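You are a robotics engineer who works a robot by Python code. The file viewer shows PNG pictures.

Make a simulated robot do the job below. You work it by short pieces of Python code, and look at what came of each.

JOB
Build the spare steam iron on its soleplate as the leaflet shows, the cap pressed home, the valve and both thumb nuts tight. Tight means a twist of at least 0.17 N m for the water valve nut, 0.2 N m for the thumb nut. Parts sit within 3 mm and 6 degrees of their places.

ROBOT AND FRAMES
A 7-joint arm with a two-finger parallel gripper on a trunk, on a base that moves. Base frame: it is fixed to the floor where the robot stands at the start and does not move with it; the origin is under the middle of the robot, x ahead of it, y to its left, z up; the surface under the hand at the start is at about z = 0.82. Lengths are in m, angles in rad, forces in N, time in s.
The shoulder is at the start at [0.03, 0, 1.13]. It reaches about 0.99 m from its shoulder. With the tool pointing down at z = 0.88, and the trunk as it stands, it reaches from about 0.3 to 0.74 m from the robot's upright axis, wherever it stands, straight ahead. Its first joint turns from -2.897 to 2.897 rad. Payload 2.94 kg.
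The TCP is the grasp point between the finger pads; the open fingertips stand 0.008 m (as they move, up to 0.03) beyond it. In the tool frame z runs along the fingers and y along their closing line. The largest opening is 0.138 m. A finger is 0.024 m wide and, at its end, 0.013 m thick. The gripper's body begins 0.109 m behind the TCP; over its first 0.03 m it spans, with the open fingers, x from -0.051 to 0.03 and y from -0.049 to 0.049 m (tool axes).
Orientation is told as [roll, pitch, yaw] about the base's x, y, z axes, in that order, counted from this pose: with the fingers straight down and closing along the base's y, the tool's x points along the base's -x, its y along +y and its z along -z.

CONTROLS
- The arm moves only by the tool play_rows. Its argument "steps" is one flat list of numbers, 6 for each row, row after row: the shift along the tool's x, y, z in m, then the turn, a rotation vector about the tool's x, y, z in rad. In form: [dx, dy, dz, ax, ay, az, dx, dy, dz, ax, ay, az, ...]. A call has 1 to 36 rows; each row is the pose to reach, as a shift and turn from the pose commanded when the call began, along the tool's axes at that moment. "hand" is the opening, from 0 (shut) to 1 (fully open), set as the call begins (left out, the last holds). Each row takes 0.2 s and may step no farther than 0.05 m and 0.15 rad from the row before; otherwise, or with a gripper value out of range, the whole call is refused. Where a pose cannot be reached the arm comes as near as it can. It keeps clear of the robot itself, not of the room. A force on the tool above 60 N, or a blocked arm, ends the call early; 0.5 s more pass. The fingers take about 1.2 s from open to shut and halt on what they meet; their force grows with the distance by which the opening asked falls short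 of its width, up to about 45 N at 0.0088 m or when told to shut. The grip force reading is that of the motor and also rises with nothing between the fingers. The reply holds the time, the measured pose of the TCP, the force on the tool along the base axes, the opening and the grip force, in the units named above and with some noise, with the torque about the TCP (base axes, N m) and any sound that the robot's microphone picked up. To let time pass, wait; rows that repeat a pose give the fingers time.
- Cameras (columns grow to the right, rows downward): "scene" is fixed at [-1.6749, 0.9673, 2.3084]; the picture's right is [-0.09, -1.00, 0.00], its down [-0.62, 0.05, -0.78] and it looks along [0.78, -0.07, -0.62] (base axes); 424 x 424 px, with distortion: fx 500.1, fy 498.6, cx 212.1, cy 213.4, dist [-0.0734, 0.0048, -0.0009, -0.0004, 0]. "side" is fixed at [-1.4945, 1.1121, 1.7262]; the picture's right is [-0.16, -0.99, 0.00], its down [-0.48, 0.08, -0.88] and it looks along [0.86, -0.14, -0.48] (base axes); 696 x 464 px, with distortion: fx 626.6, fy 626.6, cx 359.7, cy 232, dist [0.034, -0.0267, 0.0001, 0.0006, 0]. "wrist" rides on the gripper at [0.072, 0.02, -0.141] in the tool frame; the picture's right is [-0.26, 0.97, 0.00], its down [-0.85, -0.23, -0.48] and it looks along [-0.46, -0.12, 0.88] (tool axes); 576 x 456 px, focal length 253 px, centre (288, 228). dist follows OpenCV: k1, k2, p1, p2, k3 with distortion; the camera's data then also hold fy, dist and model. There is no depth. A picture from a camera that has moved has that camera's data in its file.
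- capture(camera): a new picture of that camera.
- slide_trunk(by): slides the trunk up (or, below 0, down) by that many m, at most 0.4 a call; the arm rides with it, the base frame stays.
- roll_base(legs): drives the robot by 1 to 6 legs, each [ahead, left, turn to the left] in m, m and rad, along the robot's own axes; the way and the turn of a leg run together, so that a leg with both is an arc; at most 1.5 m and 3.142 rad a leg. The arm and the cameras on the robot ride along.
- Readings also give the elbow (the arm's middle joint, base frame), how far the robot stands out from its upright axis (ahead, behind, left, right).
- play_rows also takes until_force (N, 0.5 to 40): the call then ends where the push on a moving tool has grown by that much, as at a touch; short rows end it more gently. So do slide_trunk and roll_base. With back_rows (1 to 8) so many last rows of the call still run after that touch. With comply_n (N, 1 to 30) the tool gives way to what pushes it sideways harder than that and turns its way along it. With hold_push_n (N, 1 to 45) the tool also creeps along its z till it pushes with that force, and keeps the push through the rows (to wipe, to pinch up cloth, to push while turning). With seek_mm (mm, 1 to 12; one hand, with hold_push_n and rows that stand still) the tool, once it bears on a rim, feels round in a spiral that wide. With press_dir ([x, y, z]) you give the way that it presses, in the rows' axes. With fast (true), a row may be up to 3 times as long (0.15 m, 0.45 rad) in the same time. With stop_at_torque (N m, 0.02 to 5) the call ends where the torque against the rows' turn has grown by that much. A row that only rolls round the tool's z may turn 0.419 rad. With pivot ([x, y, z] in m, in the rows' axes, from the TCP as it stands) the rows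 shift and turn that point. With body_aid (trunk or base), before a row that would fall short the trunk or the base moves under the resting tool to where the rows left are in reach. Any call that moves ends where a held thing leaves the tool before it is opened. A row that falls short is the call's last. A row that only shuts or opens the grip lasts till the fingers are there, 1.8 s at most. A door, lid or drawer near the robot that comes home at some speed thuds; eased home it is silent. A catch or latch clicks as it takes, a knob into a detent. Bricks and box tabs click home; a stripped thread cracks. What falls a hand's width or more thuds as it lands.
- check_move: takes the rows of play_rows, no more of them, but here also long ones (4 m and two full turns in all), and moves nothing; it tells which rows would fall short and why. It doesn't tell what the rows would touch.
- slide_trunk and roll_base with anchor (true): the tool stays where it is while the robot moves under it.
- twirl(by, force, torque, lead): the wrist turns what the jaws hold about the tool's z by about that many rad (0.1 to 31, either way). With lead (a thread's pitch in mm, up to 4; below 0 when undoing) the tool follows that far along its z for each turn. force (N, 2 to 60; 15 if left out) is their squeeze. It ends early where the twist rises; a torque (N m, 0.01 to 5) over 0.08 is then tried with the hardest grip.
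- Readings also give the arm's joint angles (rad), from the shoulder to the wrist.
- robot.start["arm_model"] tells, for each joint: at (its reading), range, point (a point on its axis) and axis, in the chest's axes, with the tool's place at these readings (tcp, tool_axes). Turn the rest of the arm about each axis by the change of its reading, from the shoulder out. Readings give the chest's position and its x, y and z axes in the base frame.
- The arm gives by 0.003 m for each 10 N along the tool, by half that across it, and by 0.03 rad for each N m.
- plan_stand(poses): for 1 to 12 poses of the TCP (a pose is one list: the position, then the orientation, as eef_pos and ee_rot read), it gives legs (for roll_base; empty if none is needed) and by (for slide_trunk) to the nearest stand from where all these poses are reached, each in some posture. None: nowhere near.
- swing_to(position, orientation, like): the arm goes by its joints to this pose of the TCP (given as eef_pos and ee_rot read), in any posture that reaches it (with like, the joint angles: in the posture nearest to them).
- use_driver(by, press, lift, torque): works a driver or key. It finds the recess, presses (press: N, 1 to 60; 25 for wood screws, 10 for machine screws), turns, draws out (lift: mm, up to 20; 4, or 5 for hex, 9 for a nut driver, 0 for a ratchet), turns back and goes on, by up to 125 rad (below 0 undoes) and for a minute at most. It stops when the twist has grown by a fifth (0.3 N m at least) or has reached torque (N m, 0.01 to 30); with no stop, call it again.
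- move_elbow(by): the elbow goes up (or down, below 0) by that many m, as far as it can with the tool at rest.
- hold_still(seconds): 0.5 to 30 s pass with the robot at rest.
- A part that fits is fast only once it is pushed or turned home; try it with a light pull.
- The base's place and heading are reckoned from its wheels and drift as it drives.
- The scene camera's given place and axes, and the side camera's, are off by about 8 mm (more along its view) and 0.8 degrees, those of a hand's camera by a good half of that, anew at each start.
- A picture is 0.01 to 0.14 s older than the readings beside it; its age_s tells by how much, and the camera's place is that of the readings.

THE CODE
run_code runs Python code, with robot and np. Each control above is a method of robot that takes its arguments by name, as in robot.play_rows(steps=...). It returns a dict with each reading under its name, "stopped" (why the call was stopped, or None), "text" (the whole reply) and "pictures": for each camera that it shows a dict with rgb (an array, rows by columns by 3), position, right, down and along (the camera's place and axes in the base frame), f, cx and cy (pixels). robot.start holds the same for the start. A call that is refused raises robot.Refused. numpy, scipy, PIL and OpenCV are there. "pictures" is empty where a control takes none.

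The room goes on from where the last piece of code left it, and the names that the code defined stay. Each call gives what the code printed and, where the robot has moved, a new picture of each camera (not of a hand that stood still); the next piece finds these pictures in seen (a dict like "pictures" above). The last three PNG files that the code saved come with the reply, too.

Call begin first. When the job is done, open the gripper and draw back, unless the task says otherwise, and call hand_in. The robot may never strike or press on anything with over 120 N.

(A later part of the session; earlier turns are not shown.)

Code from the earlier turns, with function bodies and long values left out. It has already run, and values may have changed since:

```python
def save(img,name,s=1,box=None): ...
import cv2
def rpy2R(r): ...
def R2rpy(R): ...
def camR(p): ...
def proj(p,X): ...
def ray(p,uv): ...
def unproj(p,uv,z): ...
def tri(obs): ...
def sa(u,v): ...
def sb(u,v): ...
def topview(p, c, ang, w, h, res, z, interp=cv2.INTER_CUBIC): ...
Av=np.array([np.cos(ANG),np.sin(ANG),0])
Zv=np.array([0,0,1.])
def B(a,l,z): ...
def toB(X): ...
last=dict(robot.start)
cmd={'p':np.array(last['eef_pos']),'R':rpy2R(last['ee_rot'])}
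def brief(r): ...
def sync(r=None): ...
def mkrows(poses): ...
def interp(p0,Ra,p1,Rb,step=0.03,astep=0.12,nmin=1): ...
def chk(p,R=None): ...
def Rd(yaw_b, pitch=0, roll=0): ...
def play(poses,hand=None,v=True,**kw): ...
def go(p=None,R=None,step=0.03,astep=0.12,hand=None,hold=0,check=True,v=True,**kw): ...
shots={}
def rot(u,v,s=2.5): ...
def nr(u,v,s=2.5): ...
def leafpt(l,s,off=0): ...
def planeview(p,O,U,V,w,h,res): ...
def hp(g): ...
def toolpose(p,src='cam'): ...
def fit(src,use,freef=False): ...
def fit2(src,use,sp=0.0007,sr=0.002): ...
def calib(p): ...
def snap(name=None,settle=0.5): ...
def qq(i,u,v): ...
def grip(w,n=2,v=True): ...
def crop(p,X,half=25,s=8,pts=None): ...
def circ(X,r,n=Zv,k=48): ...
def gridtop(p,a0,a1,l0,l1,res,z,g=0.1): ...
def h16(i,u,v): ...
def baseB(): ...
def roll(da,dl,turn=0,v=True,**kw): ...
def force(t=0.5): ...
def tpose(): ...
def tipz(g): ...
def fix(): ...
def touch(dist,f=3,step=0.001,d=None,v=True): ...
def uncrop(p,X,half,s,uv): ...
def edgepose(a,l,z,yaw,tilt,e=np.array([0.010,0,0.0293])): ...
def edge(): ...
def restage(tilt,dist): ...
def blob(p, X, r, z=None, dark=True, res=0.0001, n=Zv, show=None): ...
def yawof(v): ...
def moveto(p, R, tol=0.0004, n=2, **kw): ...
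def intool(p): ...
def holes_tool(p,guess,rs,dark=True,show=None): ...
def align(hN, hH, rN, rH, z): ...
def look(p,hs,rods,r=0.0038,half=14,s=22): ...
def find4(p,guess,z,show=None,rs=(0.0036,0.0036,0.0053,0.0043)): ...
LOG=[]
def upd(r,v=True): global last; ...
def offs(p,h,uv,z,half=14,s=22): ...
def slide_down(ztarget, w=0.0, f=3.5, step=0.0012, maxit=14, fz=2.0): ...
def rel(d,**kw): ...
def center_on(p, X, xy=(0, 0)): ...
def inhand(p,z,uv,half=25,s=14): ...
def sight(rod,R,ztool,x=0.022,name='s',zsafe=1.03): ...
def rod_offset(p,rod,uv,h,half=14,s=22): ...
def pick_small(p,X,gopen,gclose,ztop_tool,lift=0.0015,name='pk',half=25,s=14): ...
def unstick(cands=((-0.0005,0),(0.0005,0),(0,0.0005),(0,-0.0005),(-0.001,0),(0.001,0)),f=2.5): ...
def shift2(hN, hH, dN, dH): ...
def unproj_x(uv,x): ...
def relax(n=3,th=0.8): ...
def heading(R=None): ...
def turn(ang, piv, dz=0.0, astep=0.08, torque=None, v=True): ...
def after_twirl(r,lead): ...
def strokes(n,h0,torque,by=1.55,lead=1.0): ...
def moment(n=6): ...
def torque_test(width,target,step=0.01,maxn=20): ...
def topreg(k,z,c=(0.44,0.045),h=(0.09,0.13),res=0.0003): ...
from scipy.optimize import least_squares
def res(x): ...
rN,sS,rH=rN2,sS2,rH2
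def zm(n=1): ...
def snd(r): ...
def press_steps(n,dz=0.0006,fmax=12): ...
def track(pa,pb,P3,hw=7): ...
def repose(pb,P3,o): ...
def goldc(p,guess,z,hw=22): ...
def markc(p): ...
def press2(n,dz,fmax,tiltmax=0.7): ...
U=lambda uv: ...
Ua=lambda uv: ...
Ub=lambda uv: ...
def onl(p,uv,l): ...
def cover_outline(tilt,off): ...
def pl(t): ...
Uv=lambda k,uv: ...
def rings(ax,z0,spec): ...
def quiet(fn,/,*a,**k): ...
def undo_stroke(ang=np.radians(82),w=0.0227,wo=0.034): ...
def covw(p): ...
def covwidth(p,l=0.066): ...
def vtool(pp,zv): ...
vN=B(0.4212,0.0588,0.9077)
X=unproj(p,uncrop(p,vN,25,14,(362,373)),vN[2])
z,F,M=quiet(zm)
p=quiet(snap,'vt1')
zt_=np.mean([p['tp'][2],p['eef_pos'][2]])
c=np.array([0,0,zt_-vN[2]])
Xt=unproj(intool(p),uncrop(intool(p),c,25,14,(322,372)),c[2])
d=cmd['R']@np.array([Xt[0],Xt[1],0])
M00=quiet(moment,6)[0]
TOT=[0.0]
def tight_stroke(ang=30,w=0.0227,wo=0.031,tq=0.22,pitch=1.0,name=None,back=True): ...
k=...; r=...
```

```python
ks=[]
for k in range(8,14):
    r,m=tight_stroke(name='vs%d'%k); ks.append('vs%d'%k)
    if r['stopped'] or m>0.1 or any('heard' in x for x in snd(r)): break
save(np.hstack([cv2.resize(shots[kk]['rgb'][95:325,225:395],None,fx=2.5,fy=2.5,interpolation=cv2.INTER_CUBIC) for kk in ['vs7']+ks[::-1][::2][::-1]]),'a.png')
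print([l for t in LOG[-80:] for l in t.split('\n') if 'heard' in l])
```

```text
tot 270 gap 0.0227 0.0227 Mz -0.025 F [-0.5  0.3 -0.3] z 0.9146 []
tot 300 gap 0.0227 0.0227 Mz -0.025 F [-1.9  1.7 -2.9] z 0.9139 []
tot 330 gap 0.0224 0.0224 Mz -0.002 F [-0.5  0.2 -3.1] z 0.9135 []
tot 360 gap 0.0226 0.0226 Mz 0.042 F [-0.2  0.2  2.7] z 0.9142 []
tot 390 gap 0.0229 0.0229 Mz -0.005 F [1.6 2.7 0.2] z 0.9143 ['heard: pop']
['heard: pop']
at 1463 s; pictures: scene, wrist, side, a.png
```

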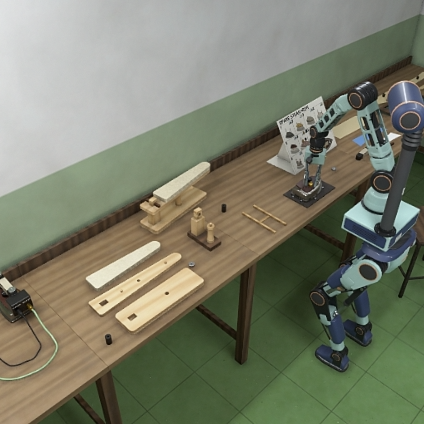

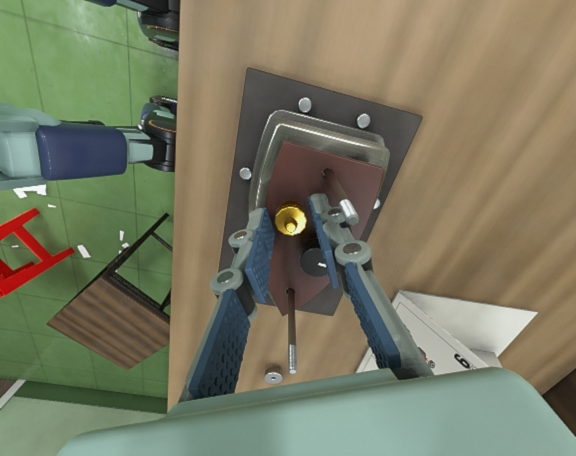

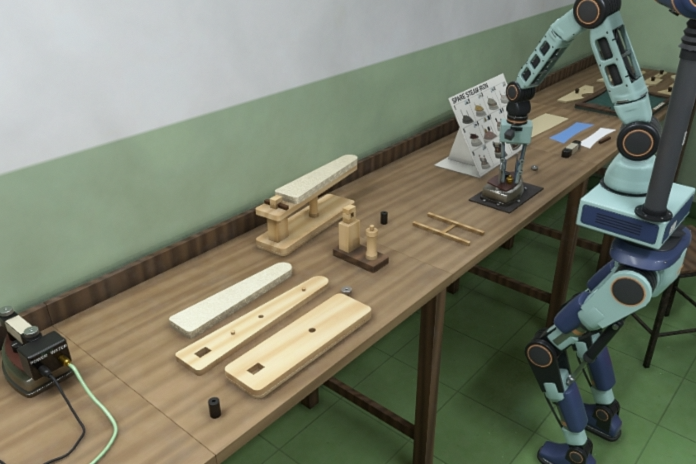

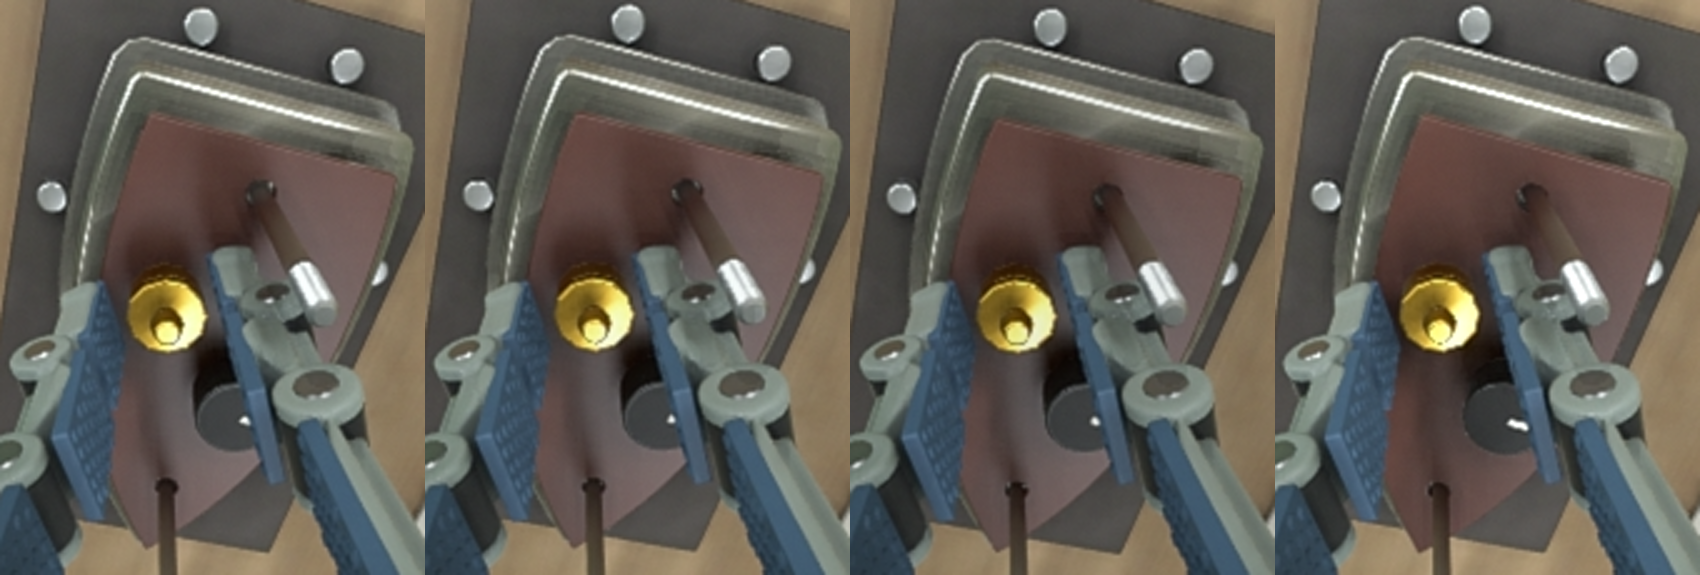

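```python
def loose_stroke(ang=30,w=0.0227,wo=0.031,pitch=1.0,name=None):
    a=np.radians(ang); quiet(turn,a,(0,0),astep=0.15)
    quiet(grip,w-0.012,n=3); g=last['finger_gap']
    r=quiet(turn,-a,(0,0),dz=-0.001*pitch*a/(2*np.pi),astep=0.06); s=[x for x in snd(r) if 'stops so far' not in x]; TOT[0]-=ang
    print('tot %.0f'%TOT[0],'gap',g,'M',r['moment'],'F',r['wrist_force'],s)
    quiet(grip,wo,n=2)
    if name: quiet(snap,name)
for k in range(7): loose_stroke(name='vb%d'%k)
save(np.hstack([cv2.resize(shots[kk]['rgb'][95:325,225:395],None,fx=2.5,fy=2.5,interpolation=cv2.INTER_CUBIC) for kk in ['vb1','vb3','vb5','vb6']]),'a.png')
```

```text
tot 360 gap 0.0227 M [0.02, 0.04, -0.01] F [3.4, -0.3, 0.2] []
tot 330 gap 0.0226 M [-0.01, -0.01, -0.02] F [-0.9, 1.7, 0.6] []
tot 300 gap 0.0228 M [0.0, 0.01, 0.0] F [-1.3, 0.4, 2.3] []
tot 270 gap 0.0226 M [-0.01, 0.04, 0.0] F [2.1, -0.7, 0.8] []
tot 240 gap 0.0226 M [0.01, 0.0, -0.03] F [-0.2, 0.4, 2.2] []
tot 210 gap 0.0227 M [0.0, 0.03, -0.02] F [2.4, -0.9, 0.3] []
tot 180 gap 0.0227 M [0.01, -0.03, -0.03] F [-0.8, -0.6, -2.6] []
at 1504 s; pictures: scene, wrist, side, a.png
```

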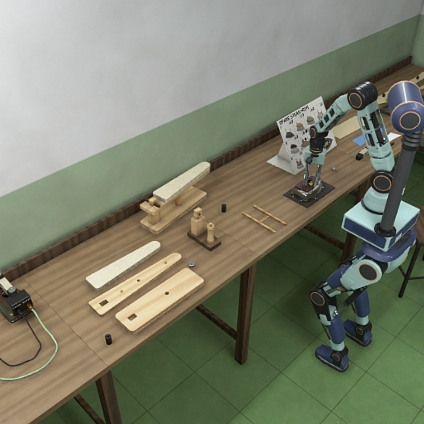

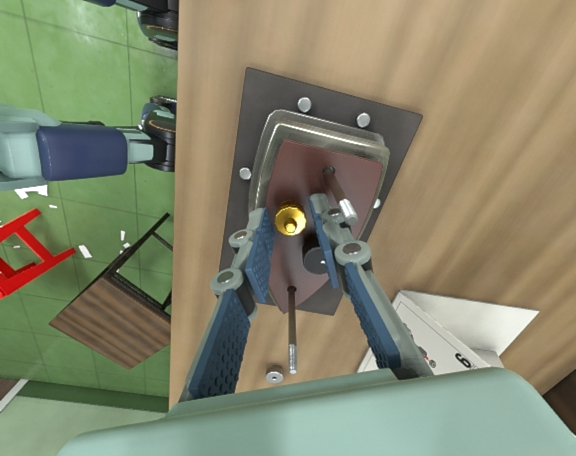

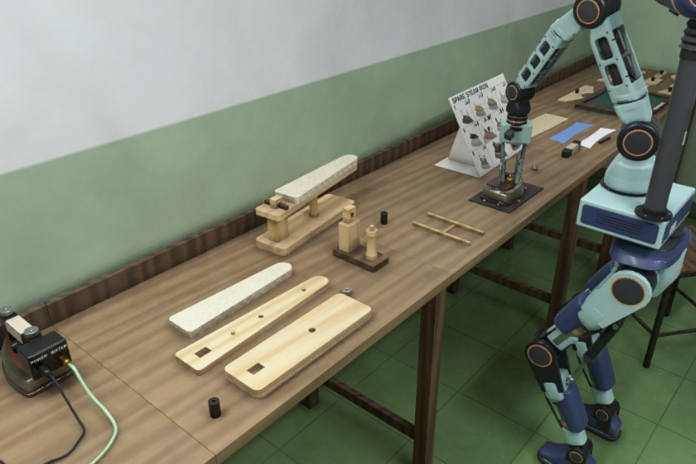

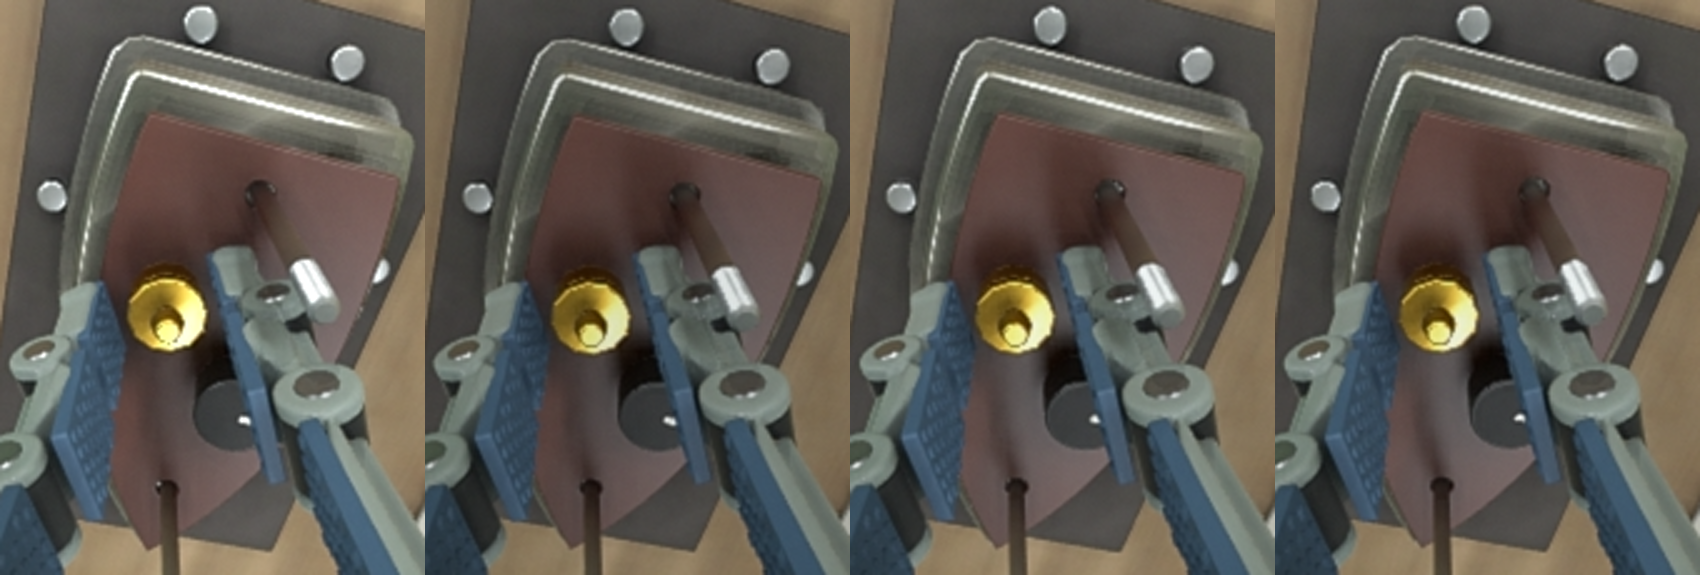

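```python
vCmd=cmd['p'].copy(); print(toB(vCmd))
quiet(turn,np.radians(15),(0,0)); quiet(rel,0.025*Zv,step=0.006); quiet(go,np.array([*cmd['p'][:2],1.02]),step=0.015,v=False)
quiet(grip,0.138,n=2)
quiet(go,B(0.44,0.12,1.02),Rd(-90),v=False)
r=quiet(go,B(0.44,0.12,1.0),Rd(-90,68),step=0.015,v=False); print(r['stopped'],r['joint angles'])
r=quiet(go,B(0.44,0.085,0.925),Rd(-90,68),step=0.006,v=False,until_force=5); print(r['stopped'],r['joint angles'])
p=quiet(snap,'low0'); print(toB(p['position']))
im,_=planeview(p,B(0.51,0.115,0.91),-Av,-Zv,0.14,0.095,0.0001); im=im.copy()
for zz in np.arange(0.82,0.91,0.01): y=int((0.91-zz)/0.0001); cv2.line(im,(0,y),(20,y),(255,255,0)); cv2.putText(im,'%.2f'%zz,(22,y+4),0,0.5,(255,255,0))
save(im,'a.png')
```

```text
[0.42   0.0558 0.9146]
None [-1.126, 0.869, -0.667, 1.852, -0.522, 1.274, 2.389]
None [-1.059, 1.026, -0.635, 1.88, -0.501, 1.1, 2.464]
[0.4577 0.2488 0.9032]
at 1518 s; pictures: scene, wrist, side, a.png
```

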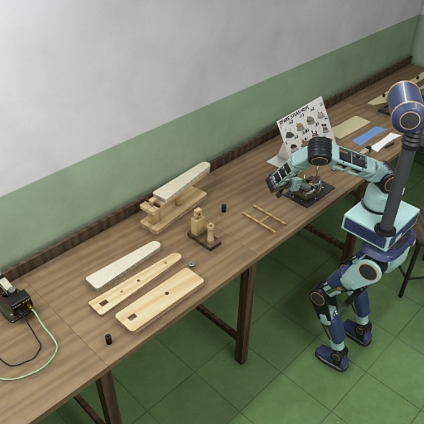

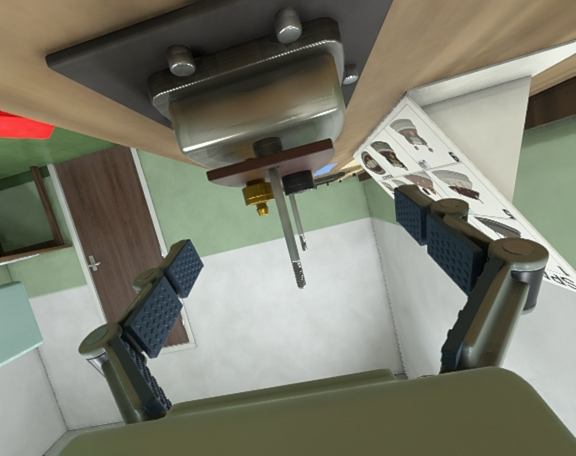

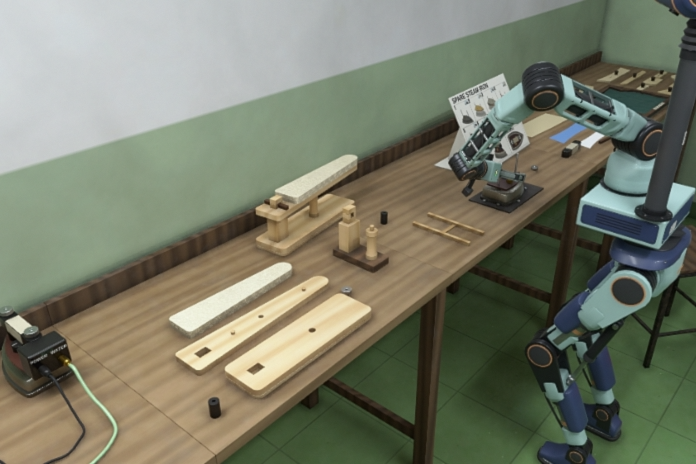

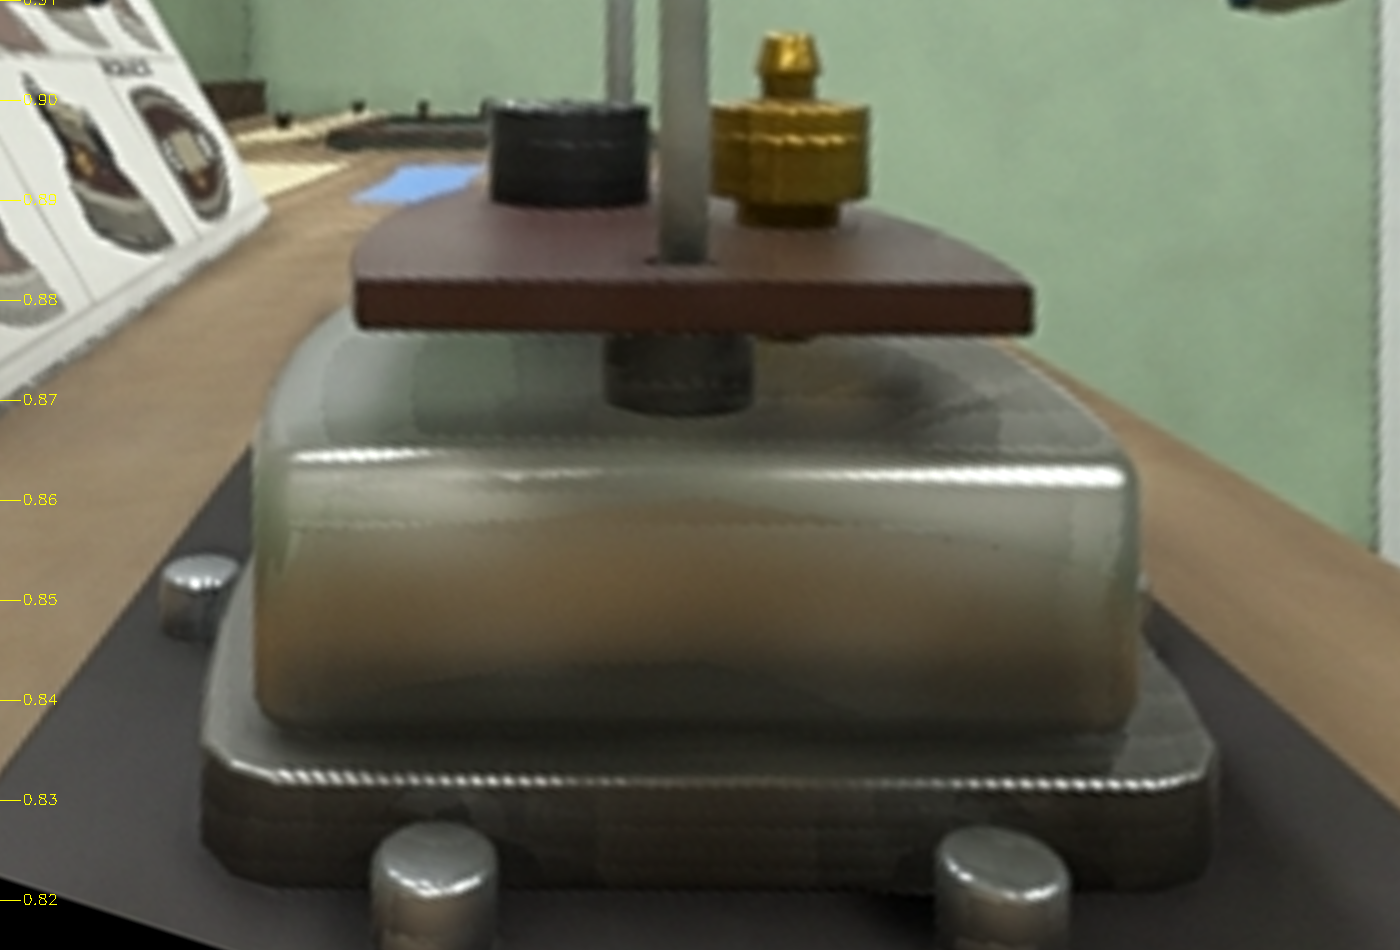

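```python
ims=[]
for k in ('sole0','sole1','sole2','sole3','sole4','after_gasket','after_shell','ins8'):
    pp=shots[k]; print(k,toB(pp['position']).round(3))
    im=crop(pp,B(0.44,0.045,0.84),90,2.2 if False else 2); cv2.putText(im,k,(5,20),0,0.6,(255,255,255)); ims.append(im)
save(np.vstack([np.hstack(ims[:4]),np.hstack(ims[4:])]),'a.png')
r=quiet(go,B(0.44,0.12,1.0),Rd(-90,68),step=0.008,v=False); r=quiet(go,B(0.44,0.12,1.03),Rd(-90),step=0.015,v=False); print(r['stopped'],r['joint angles'])
for k in('leaf1','leaf2','leaf3','leaf4'): print(k,toB(shots[k]['tp']),shots[k]['ee_rot'],toB(shots[k]['position']))
```

```text
sole0 [0.369 0.066 1.174]
sole1 [ 0.433 -0.03   1.175]
sole2 [ 0.511 -0.006  1.175]
sole3 [0.469 0.129 1.176]
sole4 [0.265 0.067 1.117]
after_gasket [ 0.435 -0.012  1.16 ]
after_shell [0.464 0.142 1.148]
ins8 [0.467 0.14  1.01 ]
None [-0.59, 0.208, -0.588, 2.04, 0.141, 0.937, 1.491]
Traceback (most recent call last):
  File "code145", line 7, in <module>
    for k in('leaf1','leaf2','leaf3','leaf4'): print(k,toB(shots[k]['tp']),shots[k]['ee_rot'],toB(shots[k]['position']))
                                                                           ~~~~~~~~^^^^^^^^^^
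KeyError: 'ee_rot'
at 1523 s; pictures: scene, wrist, side, a.png
```

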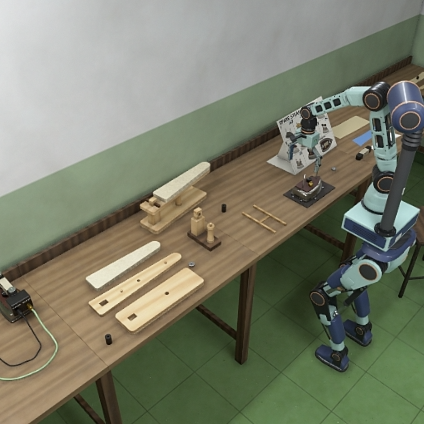

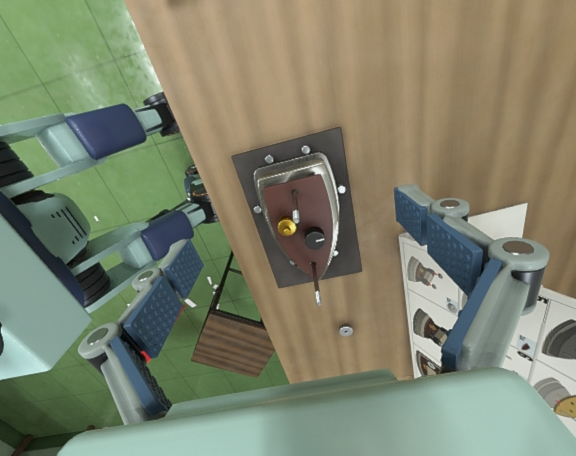

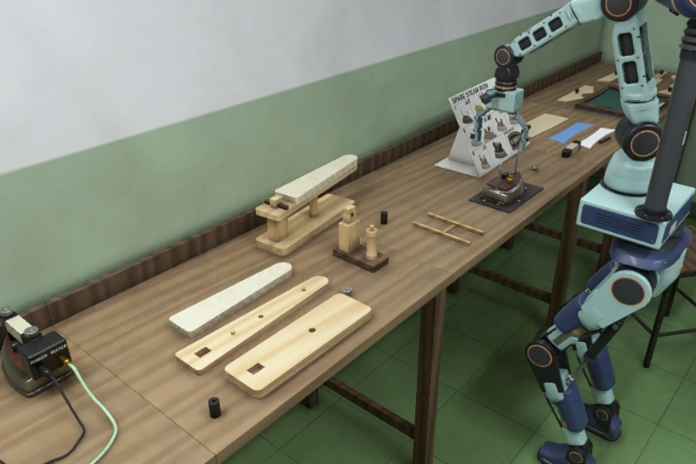

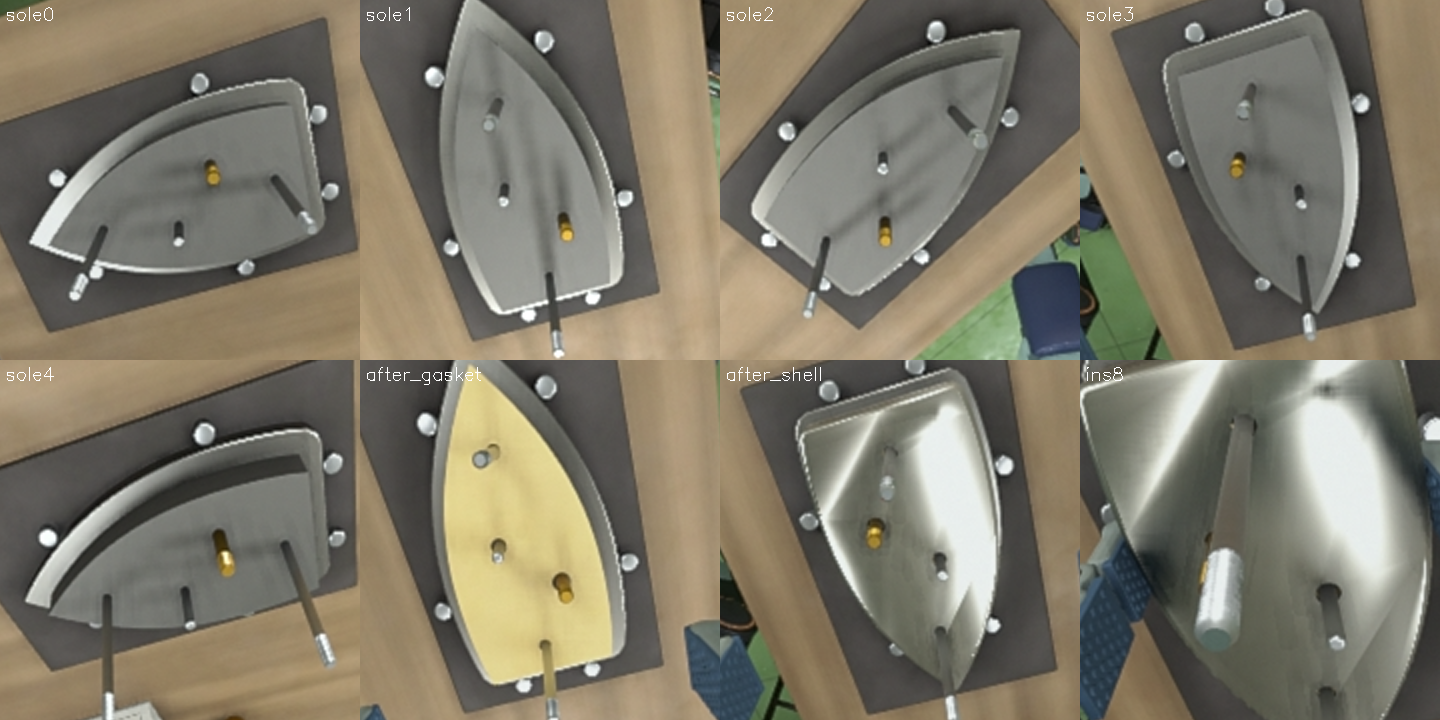

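```python
quiet(grip,0.034,n=2)
r=quiet(go,B(0.4515,0.030,1.03),Rd(-92),v=False); print(r['stopped'],r['joint angles'])
r=quiet(go,B(0.4515,0.030,0.942),Rd(-92),step=0.008,v=False,until_force=5); print(r['stopped'])
p=quiet(snap,'capk0'); save(np.hstack([gridtop(pp,0.425,0.48,0.0,0.06,0.0001,0.8978,0.01) for pp in(p,shots['after_cap'])]),'a.png')
```

```text
None [-0.394, 0.265, -0.641, 1.99, 0.199, 0.948, 1.251]
None
at 1530 s; pictures: scene, wrist, side, a.png
```

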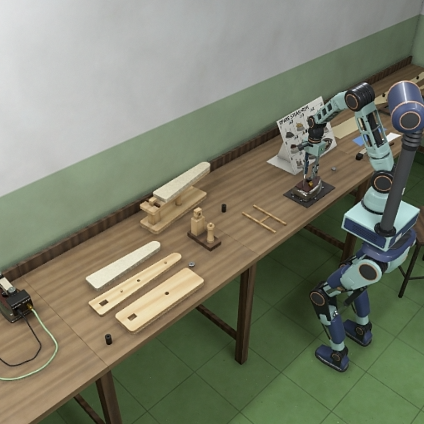

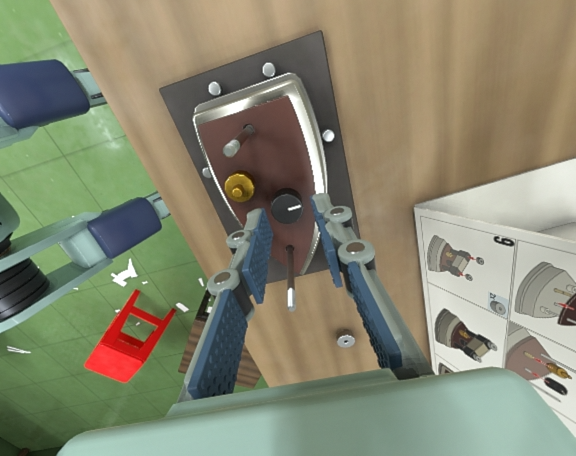

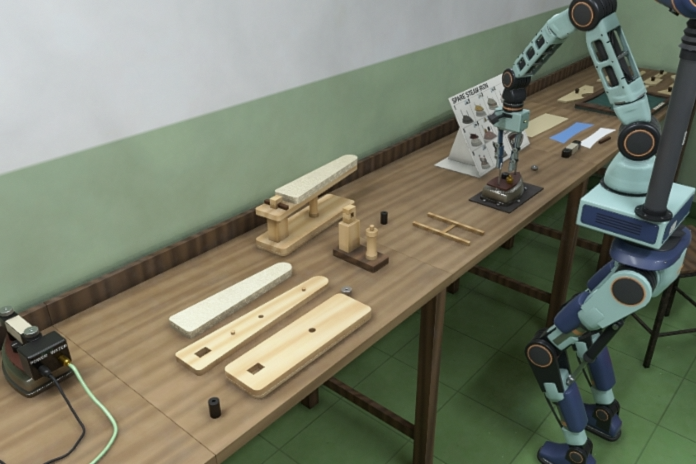

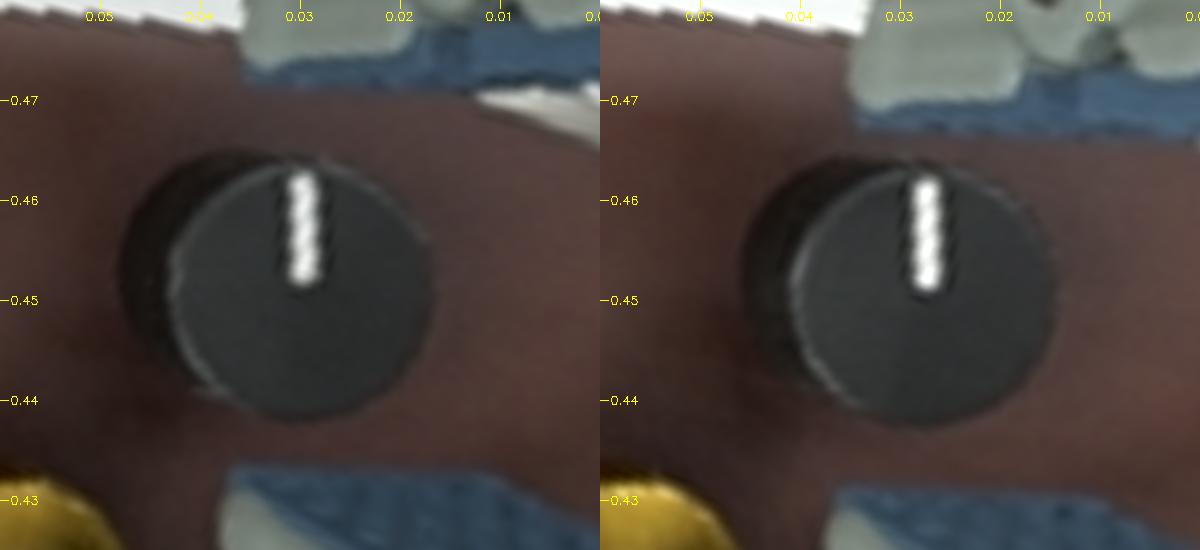

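```python
cC=B(0.4510,0.0298,0.8978); d=center_on(p,cC); quiet(rel,d); quiet(grip,0.0,n=3); print(last['finger_gap'],last['grip_force'])
r=touch(0.018,f=3,step=0.001); print(quiet(zm))
for k in range(8):
    r=quiet(go,cmd['p']-0.001*Zv,check=False,v=False); s=[x for x in snd(r) if 'stops so far' not in x]; z,F,M=quiet(zm); print('z %.4f'%z,toB(F).round(1),toB(M).round(2),s,[x for x in snd(last) if 'heard' in x])
    if F[2]>14: break
print([(pl(t)['time'],l) for t in LOG[-150:] for l in t.split('\n') if 'heard' in l])
quiet(rel,0.015*Zv,step=0.004)
```

```text
0.0002 34.6
   ! 1535.8 stops so far: 2
no touch, at [0.4488 0.0288 0.9238] F [0.6, -0.3, -0.4] M [-0.01, 0.02, 0.0] gap 0.0002 []
(np.float64(0.9241795662604545), array([ 0.12,  0.24, -0.12]), array([ 0.  , -0.01,  0.01]))
z 0.9238 [-0.2  0.6 -0.1] [ 0.01  0.02 -0.01] [] []
z 0.9240 [-0.7 -0.5  4.7] [-0.    0.03 -0.03] ['heard: snap'] []
z 0.9249 [-0.6  0.6  5.1] [-0.03 -0.02  0.04] [] []
z 0.9249 [-1.5  0.3 10.5] [0.01 0.04 0.  ] [] []
z 0.9249 [-1.2  0.5 12.6] [0.   0.05 0.  ] [] []
z 0.9241 [-0.5  2.  14.8] [ 0.07  0.02 -0.03] [] []
[('1459.4', 'heard: pop'), ('1537.7', 'heard: snap')]
at 1543 s; pictures: scene, wrist, side
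```

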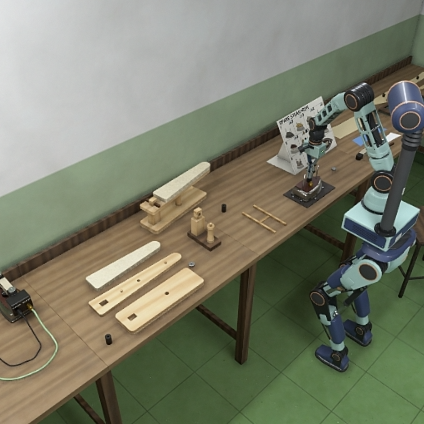

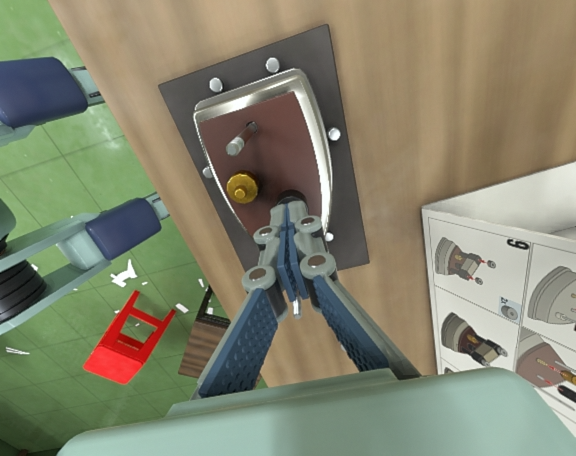

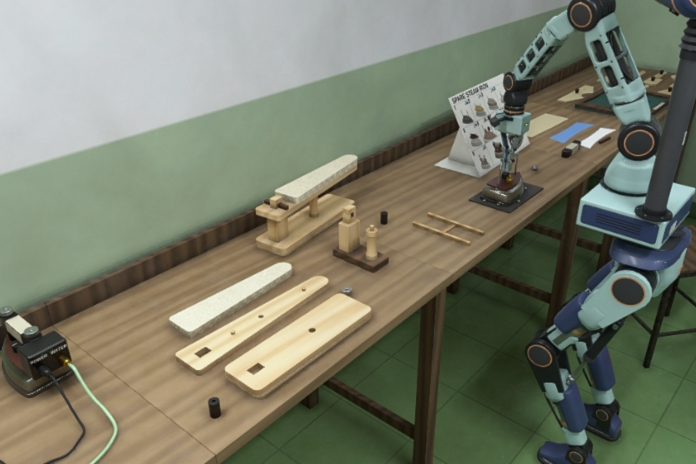

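```python
quiet(go,np.array([*cmd['p'][:2],1.06]),step=0.02,v=False); quiet(grip,0.04,n=2)
r=quiet(go,B(0.46,0.10,1.06),Rd(0),v=False); print(r['stopped'],r['joint angles'],r['elbow'])
r=roll(0.0,0.33); quiet(force); fix()
r=quiet(go,B(0.60,0.455,1.05),Rd(0),v=False); print(r['stopped'],r['joint angles'])
p=quiet(snap,'po0'); save(gridtop(p,0.52,0.82,0.33,0.60,0.0005,0.82,0.05),'a.png')
```

```text
None [-0.33, 0.194, -0.358, 1.937, 0.077, 1.025, -0.068] [0.0337, 0.1857, 1.485]
   ! 1552.3 stops so far: 2
dt 3.40 (array([0.0158, 0.4201]), np.float64(-0.4659121359731994)) cmd err [-0.     -0.0032  0.0007]
t=1552.3 B [0.4611 0.4219 1.0602] rpy [0.    0.004 0.698] F [-0.5, 0.2, 0.2] M [-0.02, 0.01, 0.01] gap 0.0399 gf 0.7 stop: None
   > stops so far: 2
None [-0.272, 0.583, -0.3, 1.389, 0.173, 1.201, -0.051]
at 1555 s; pictures: scene, wrist, side, a.png
```

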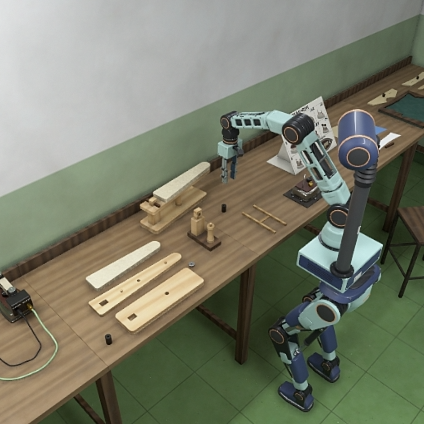

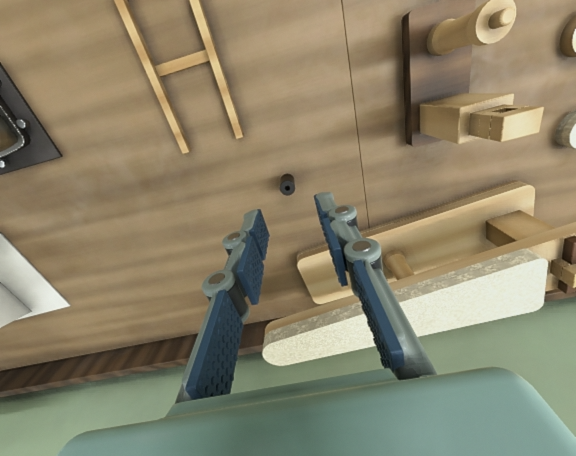

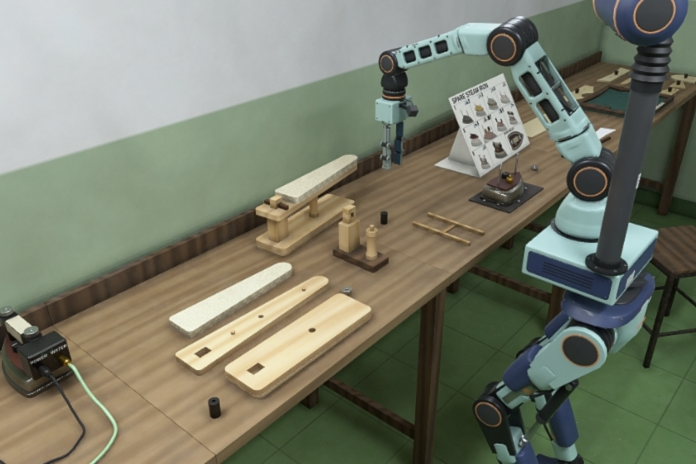

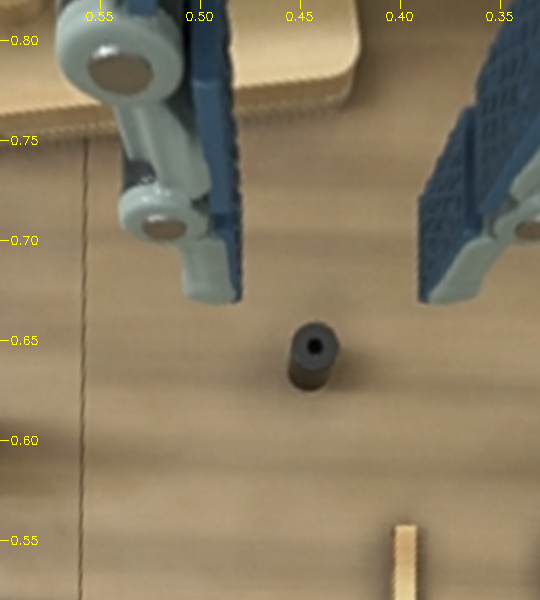

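```python
print('pad edge',toB(unproj(p,np.array([400,290.]),0.96)),toB(unproj(p,np.array([400,290.]),0.99)))
quiet(grip,0.034,n=2)
r=quiet(go,B(0.634,0.446,1.0),Rd(0),v=False); r=quiet(go,B(0.634,0.446,0.905),Rd(0),step=0.012,v=False,until_force=6); print(r['stopped'])
p=quiet(snap,'po1'); Xp=B(0.635,0.446,0.856); save(np.hstack([crop(p,Xp-0.012*Zv,25,14,[Xp]),crop(shots['po0'],Xp-0.012*Zv,25,14,[Xp])]),'a.png')
```

```text
pad edge [0.7623 0.5538 0.96  ] [0.7315 0.5438 0.99  ]
None
at 1562 s; pictures: scene, wrist, side, a.png
```

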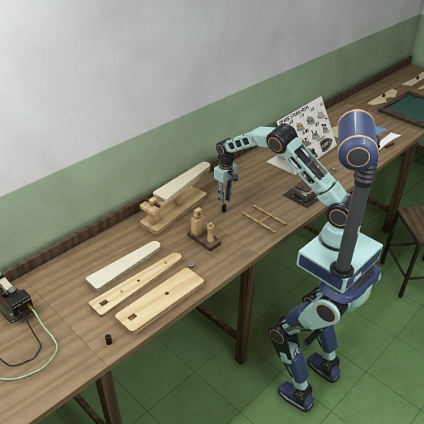

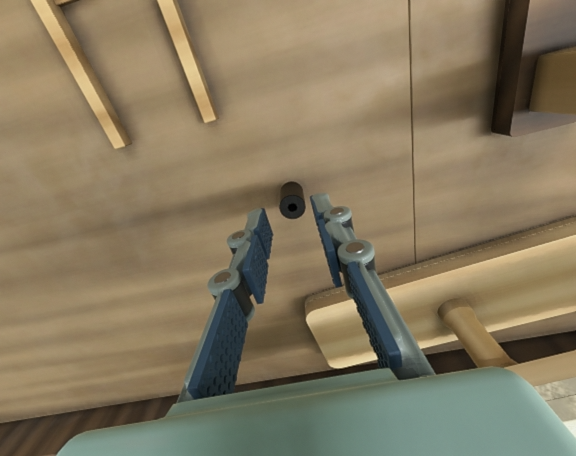

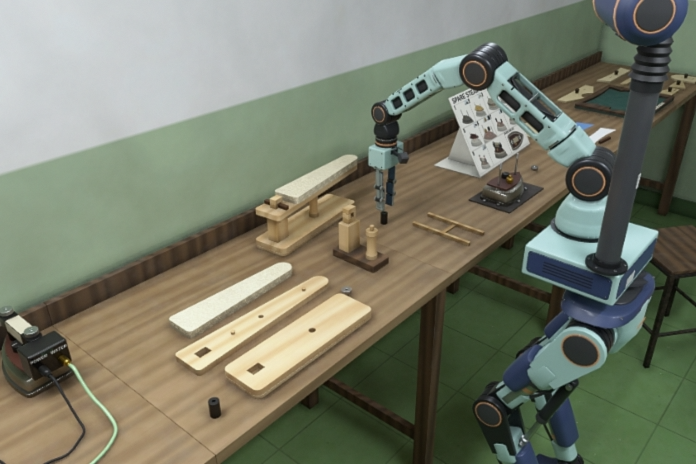

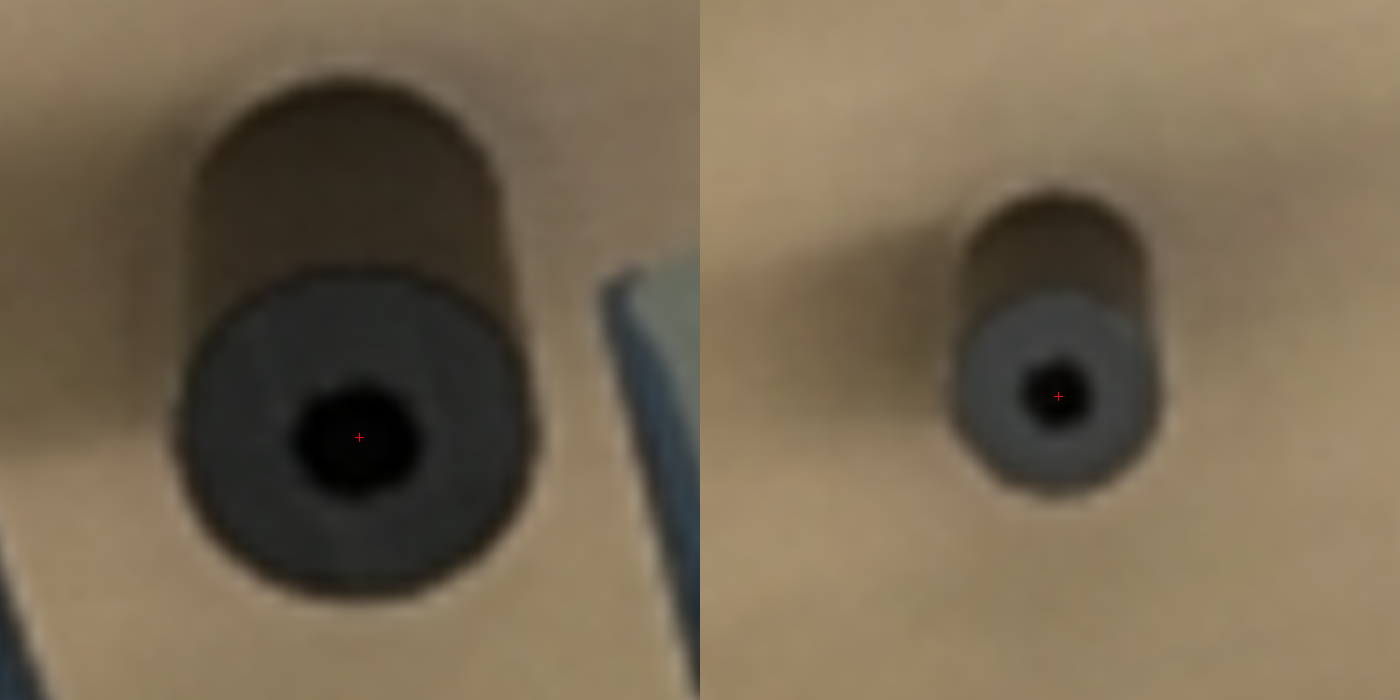

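```python
def fitcyl(q,c0,top,bot,zbot,zt0,r0,half=25,s=14,hole=None):
    T=[uncrop(q,c0,half,s,u) for u in top]; Bt=[uncrop(q,c0,half,s,u) for u in bot]
    def res(x):
        e=[np.linalg.norm(unproj(q,u,x[2])[:2]-x[:2])-x[3] for u in T]+[np.linalg.norm(unproj(q,u,zbot)[:2]-x[:2])-x[3] for u in Bt]
        if hole is not None: e+=list(2*(unproj(q,uncrop(q,c0,half,s,hole),x[2])[:2]-x[:2]))
        return np.array(e)*1000
    s_=least_squares(res,[c0[0],c0[1],zt0,r0],x_scale=0.001); print(s_.x,np.abs(s_.fun).max().round(2)); return s_.x
x=fitcyl(p,Xp-0.012*Zv,[(172,435),(540,435),(357,603),(230,555),(485,560)],[(350,75),(230,130),(465,135)],0.82,0.856,0.011,hole=(357,439))
HP=x[2]-0.82; print('height',HP,toB(x[:3]))
quiet(pick_small,p,x[:3],0.034,0.009,0.0295+0.010-HP+0.008,lift=0.010); print(last['finger_gap'],last['grip_force'])
```

```text
[0.2004 0.75   0.855  0.0109] 0.29
height 0.035013798202877866 [0.6356 0.4457 0.855 ]
0.0209 44.8
at 1572 s; pictures: scene, wrist, side, a.png
```

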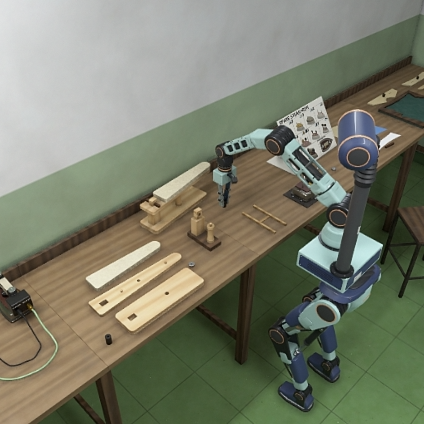

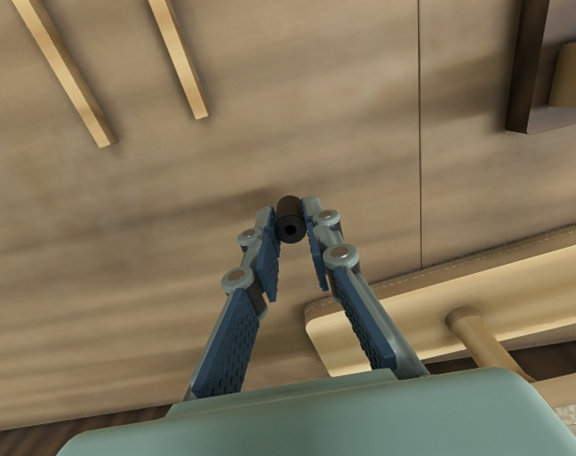

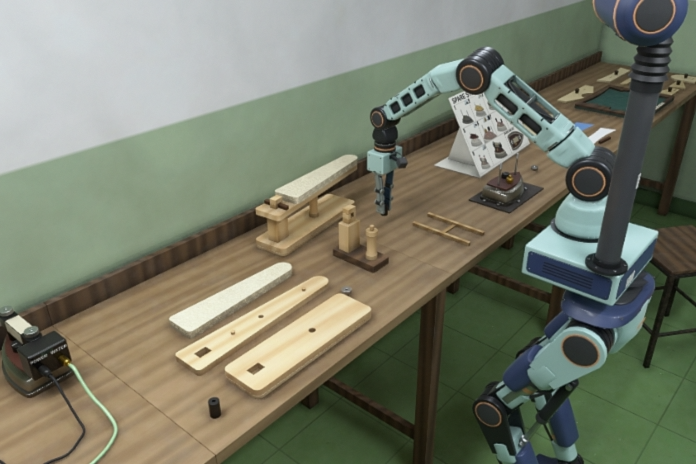

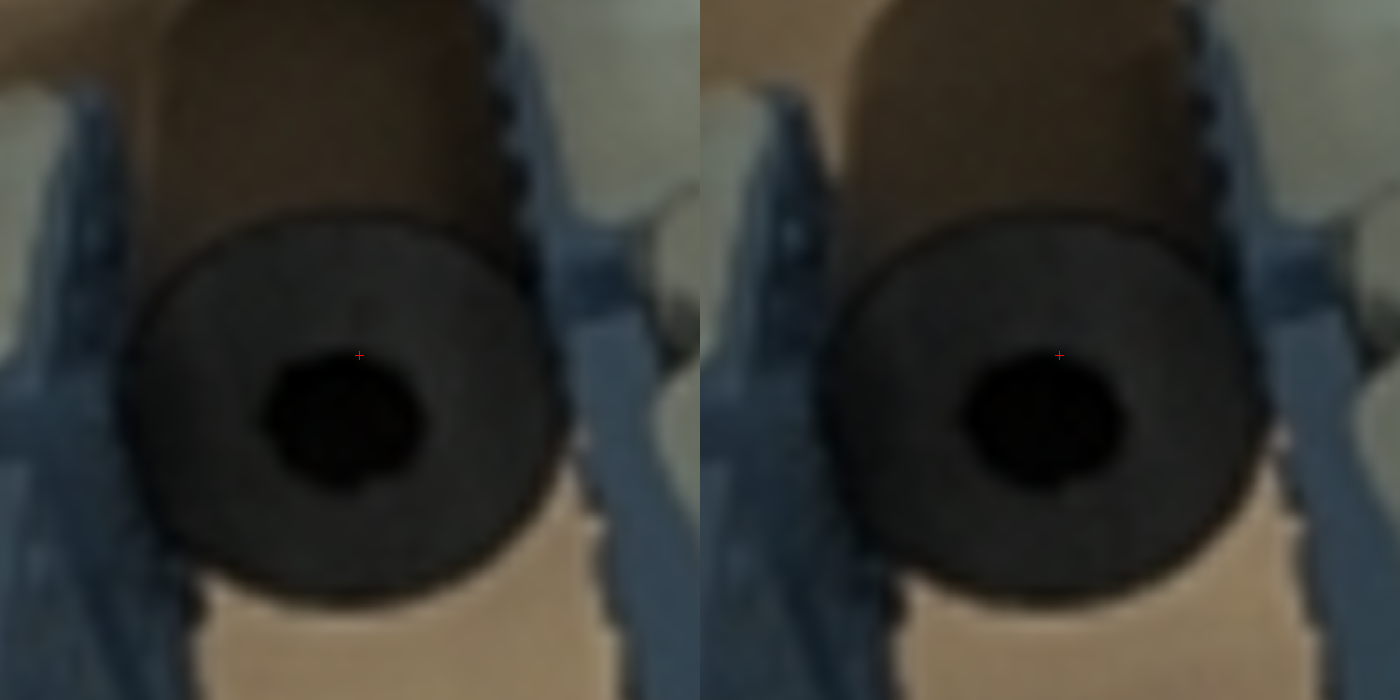

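```python
q=intool(shots['pkb']); zc=0.0295+0.010-HP+0.008; zb=shots['pka']['tp'][2]-0.82; print('bottom',zb,shots['pka']['eef_pos'][2]-0.82); zb=0.0395
hP=unproj(q,uncrop(q,np.array([0,0,zc]),25,14,(345,420)),zb-HP); print(hP)
imb=crop(q,np.array([0,0,0.02]),30,12,[circ(hP,0.0107),circ(hP+HP*Zv,0.0107)]); save(imb,'b.png')
quiet(go,np.array([*cmd['p'][:2],1.06]),step=0.025,v=False)
r=quiet(go,B(0.44,0.42,1.06),Rd(-90),v=False); print(r['stopped'],r['joint angles'])
r=roll(0.0,-0.36); quiet(force); fix()
def refind(name):
    r=quiet(go,B(0.445,-0.03,1.05),Rd(-90),step=0.02,v=False); p=quiet(snap,name); print(r['stopped'],r['joint angles'])
    save(np.hstack([crop(p,X,18,14,[X]) for X in (rN,rH)]),'a.png'); return p
p=refind('po2')
```

```text
bottom 0.039228188677981835 0.04090000000000005
[ 0.0009 -0.0006  0.0045]
None [-0.611, 0.157, -0.656, 2.011, 0.108, 1.007, 1.466]
   ! 1580.4 stops so far: 2
dt 3.70 (array([0.0178, 0.0705]), np.float64(-0.2367290179208699)) cmd err [-0.0004 -0.0005  0.0002]
t=1580.4 B [0.4417 0.0701 1.0601] rpy [ 0.001 -0.004 -0.869] F [-1.1, -0.3, 0.3] M [-0.04, 0.0, -0.01] gap 0.0209 gf 44.2 stop: None
   > stops so far: 2
None [-0.394, 0.232, -0.714, 1.977, 0.178, 0.991, 1.157]
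at 1583 s; pictures: scene, wrist, side, b.png, a.png
```

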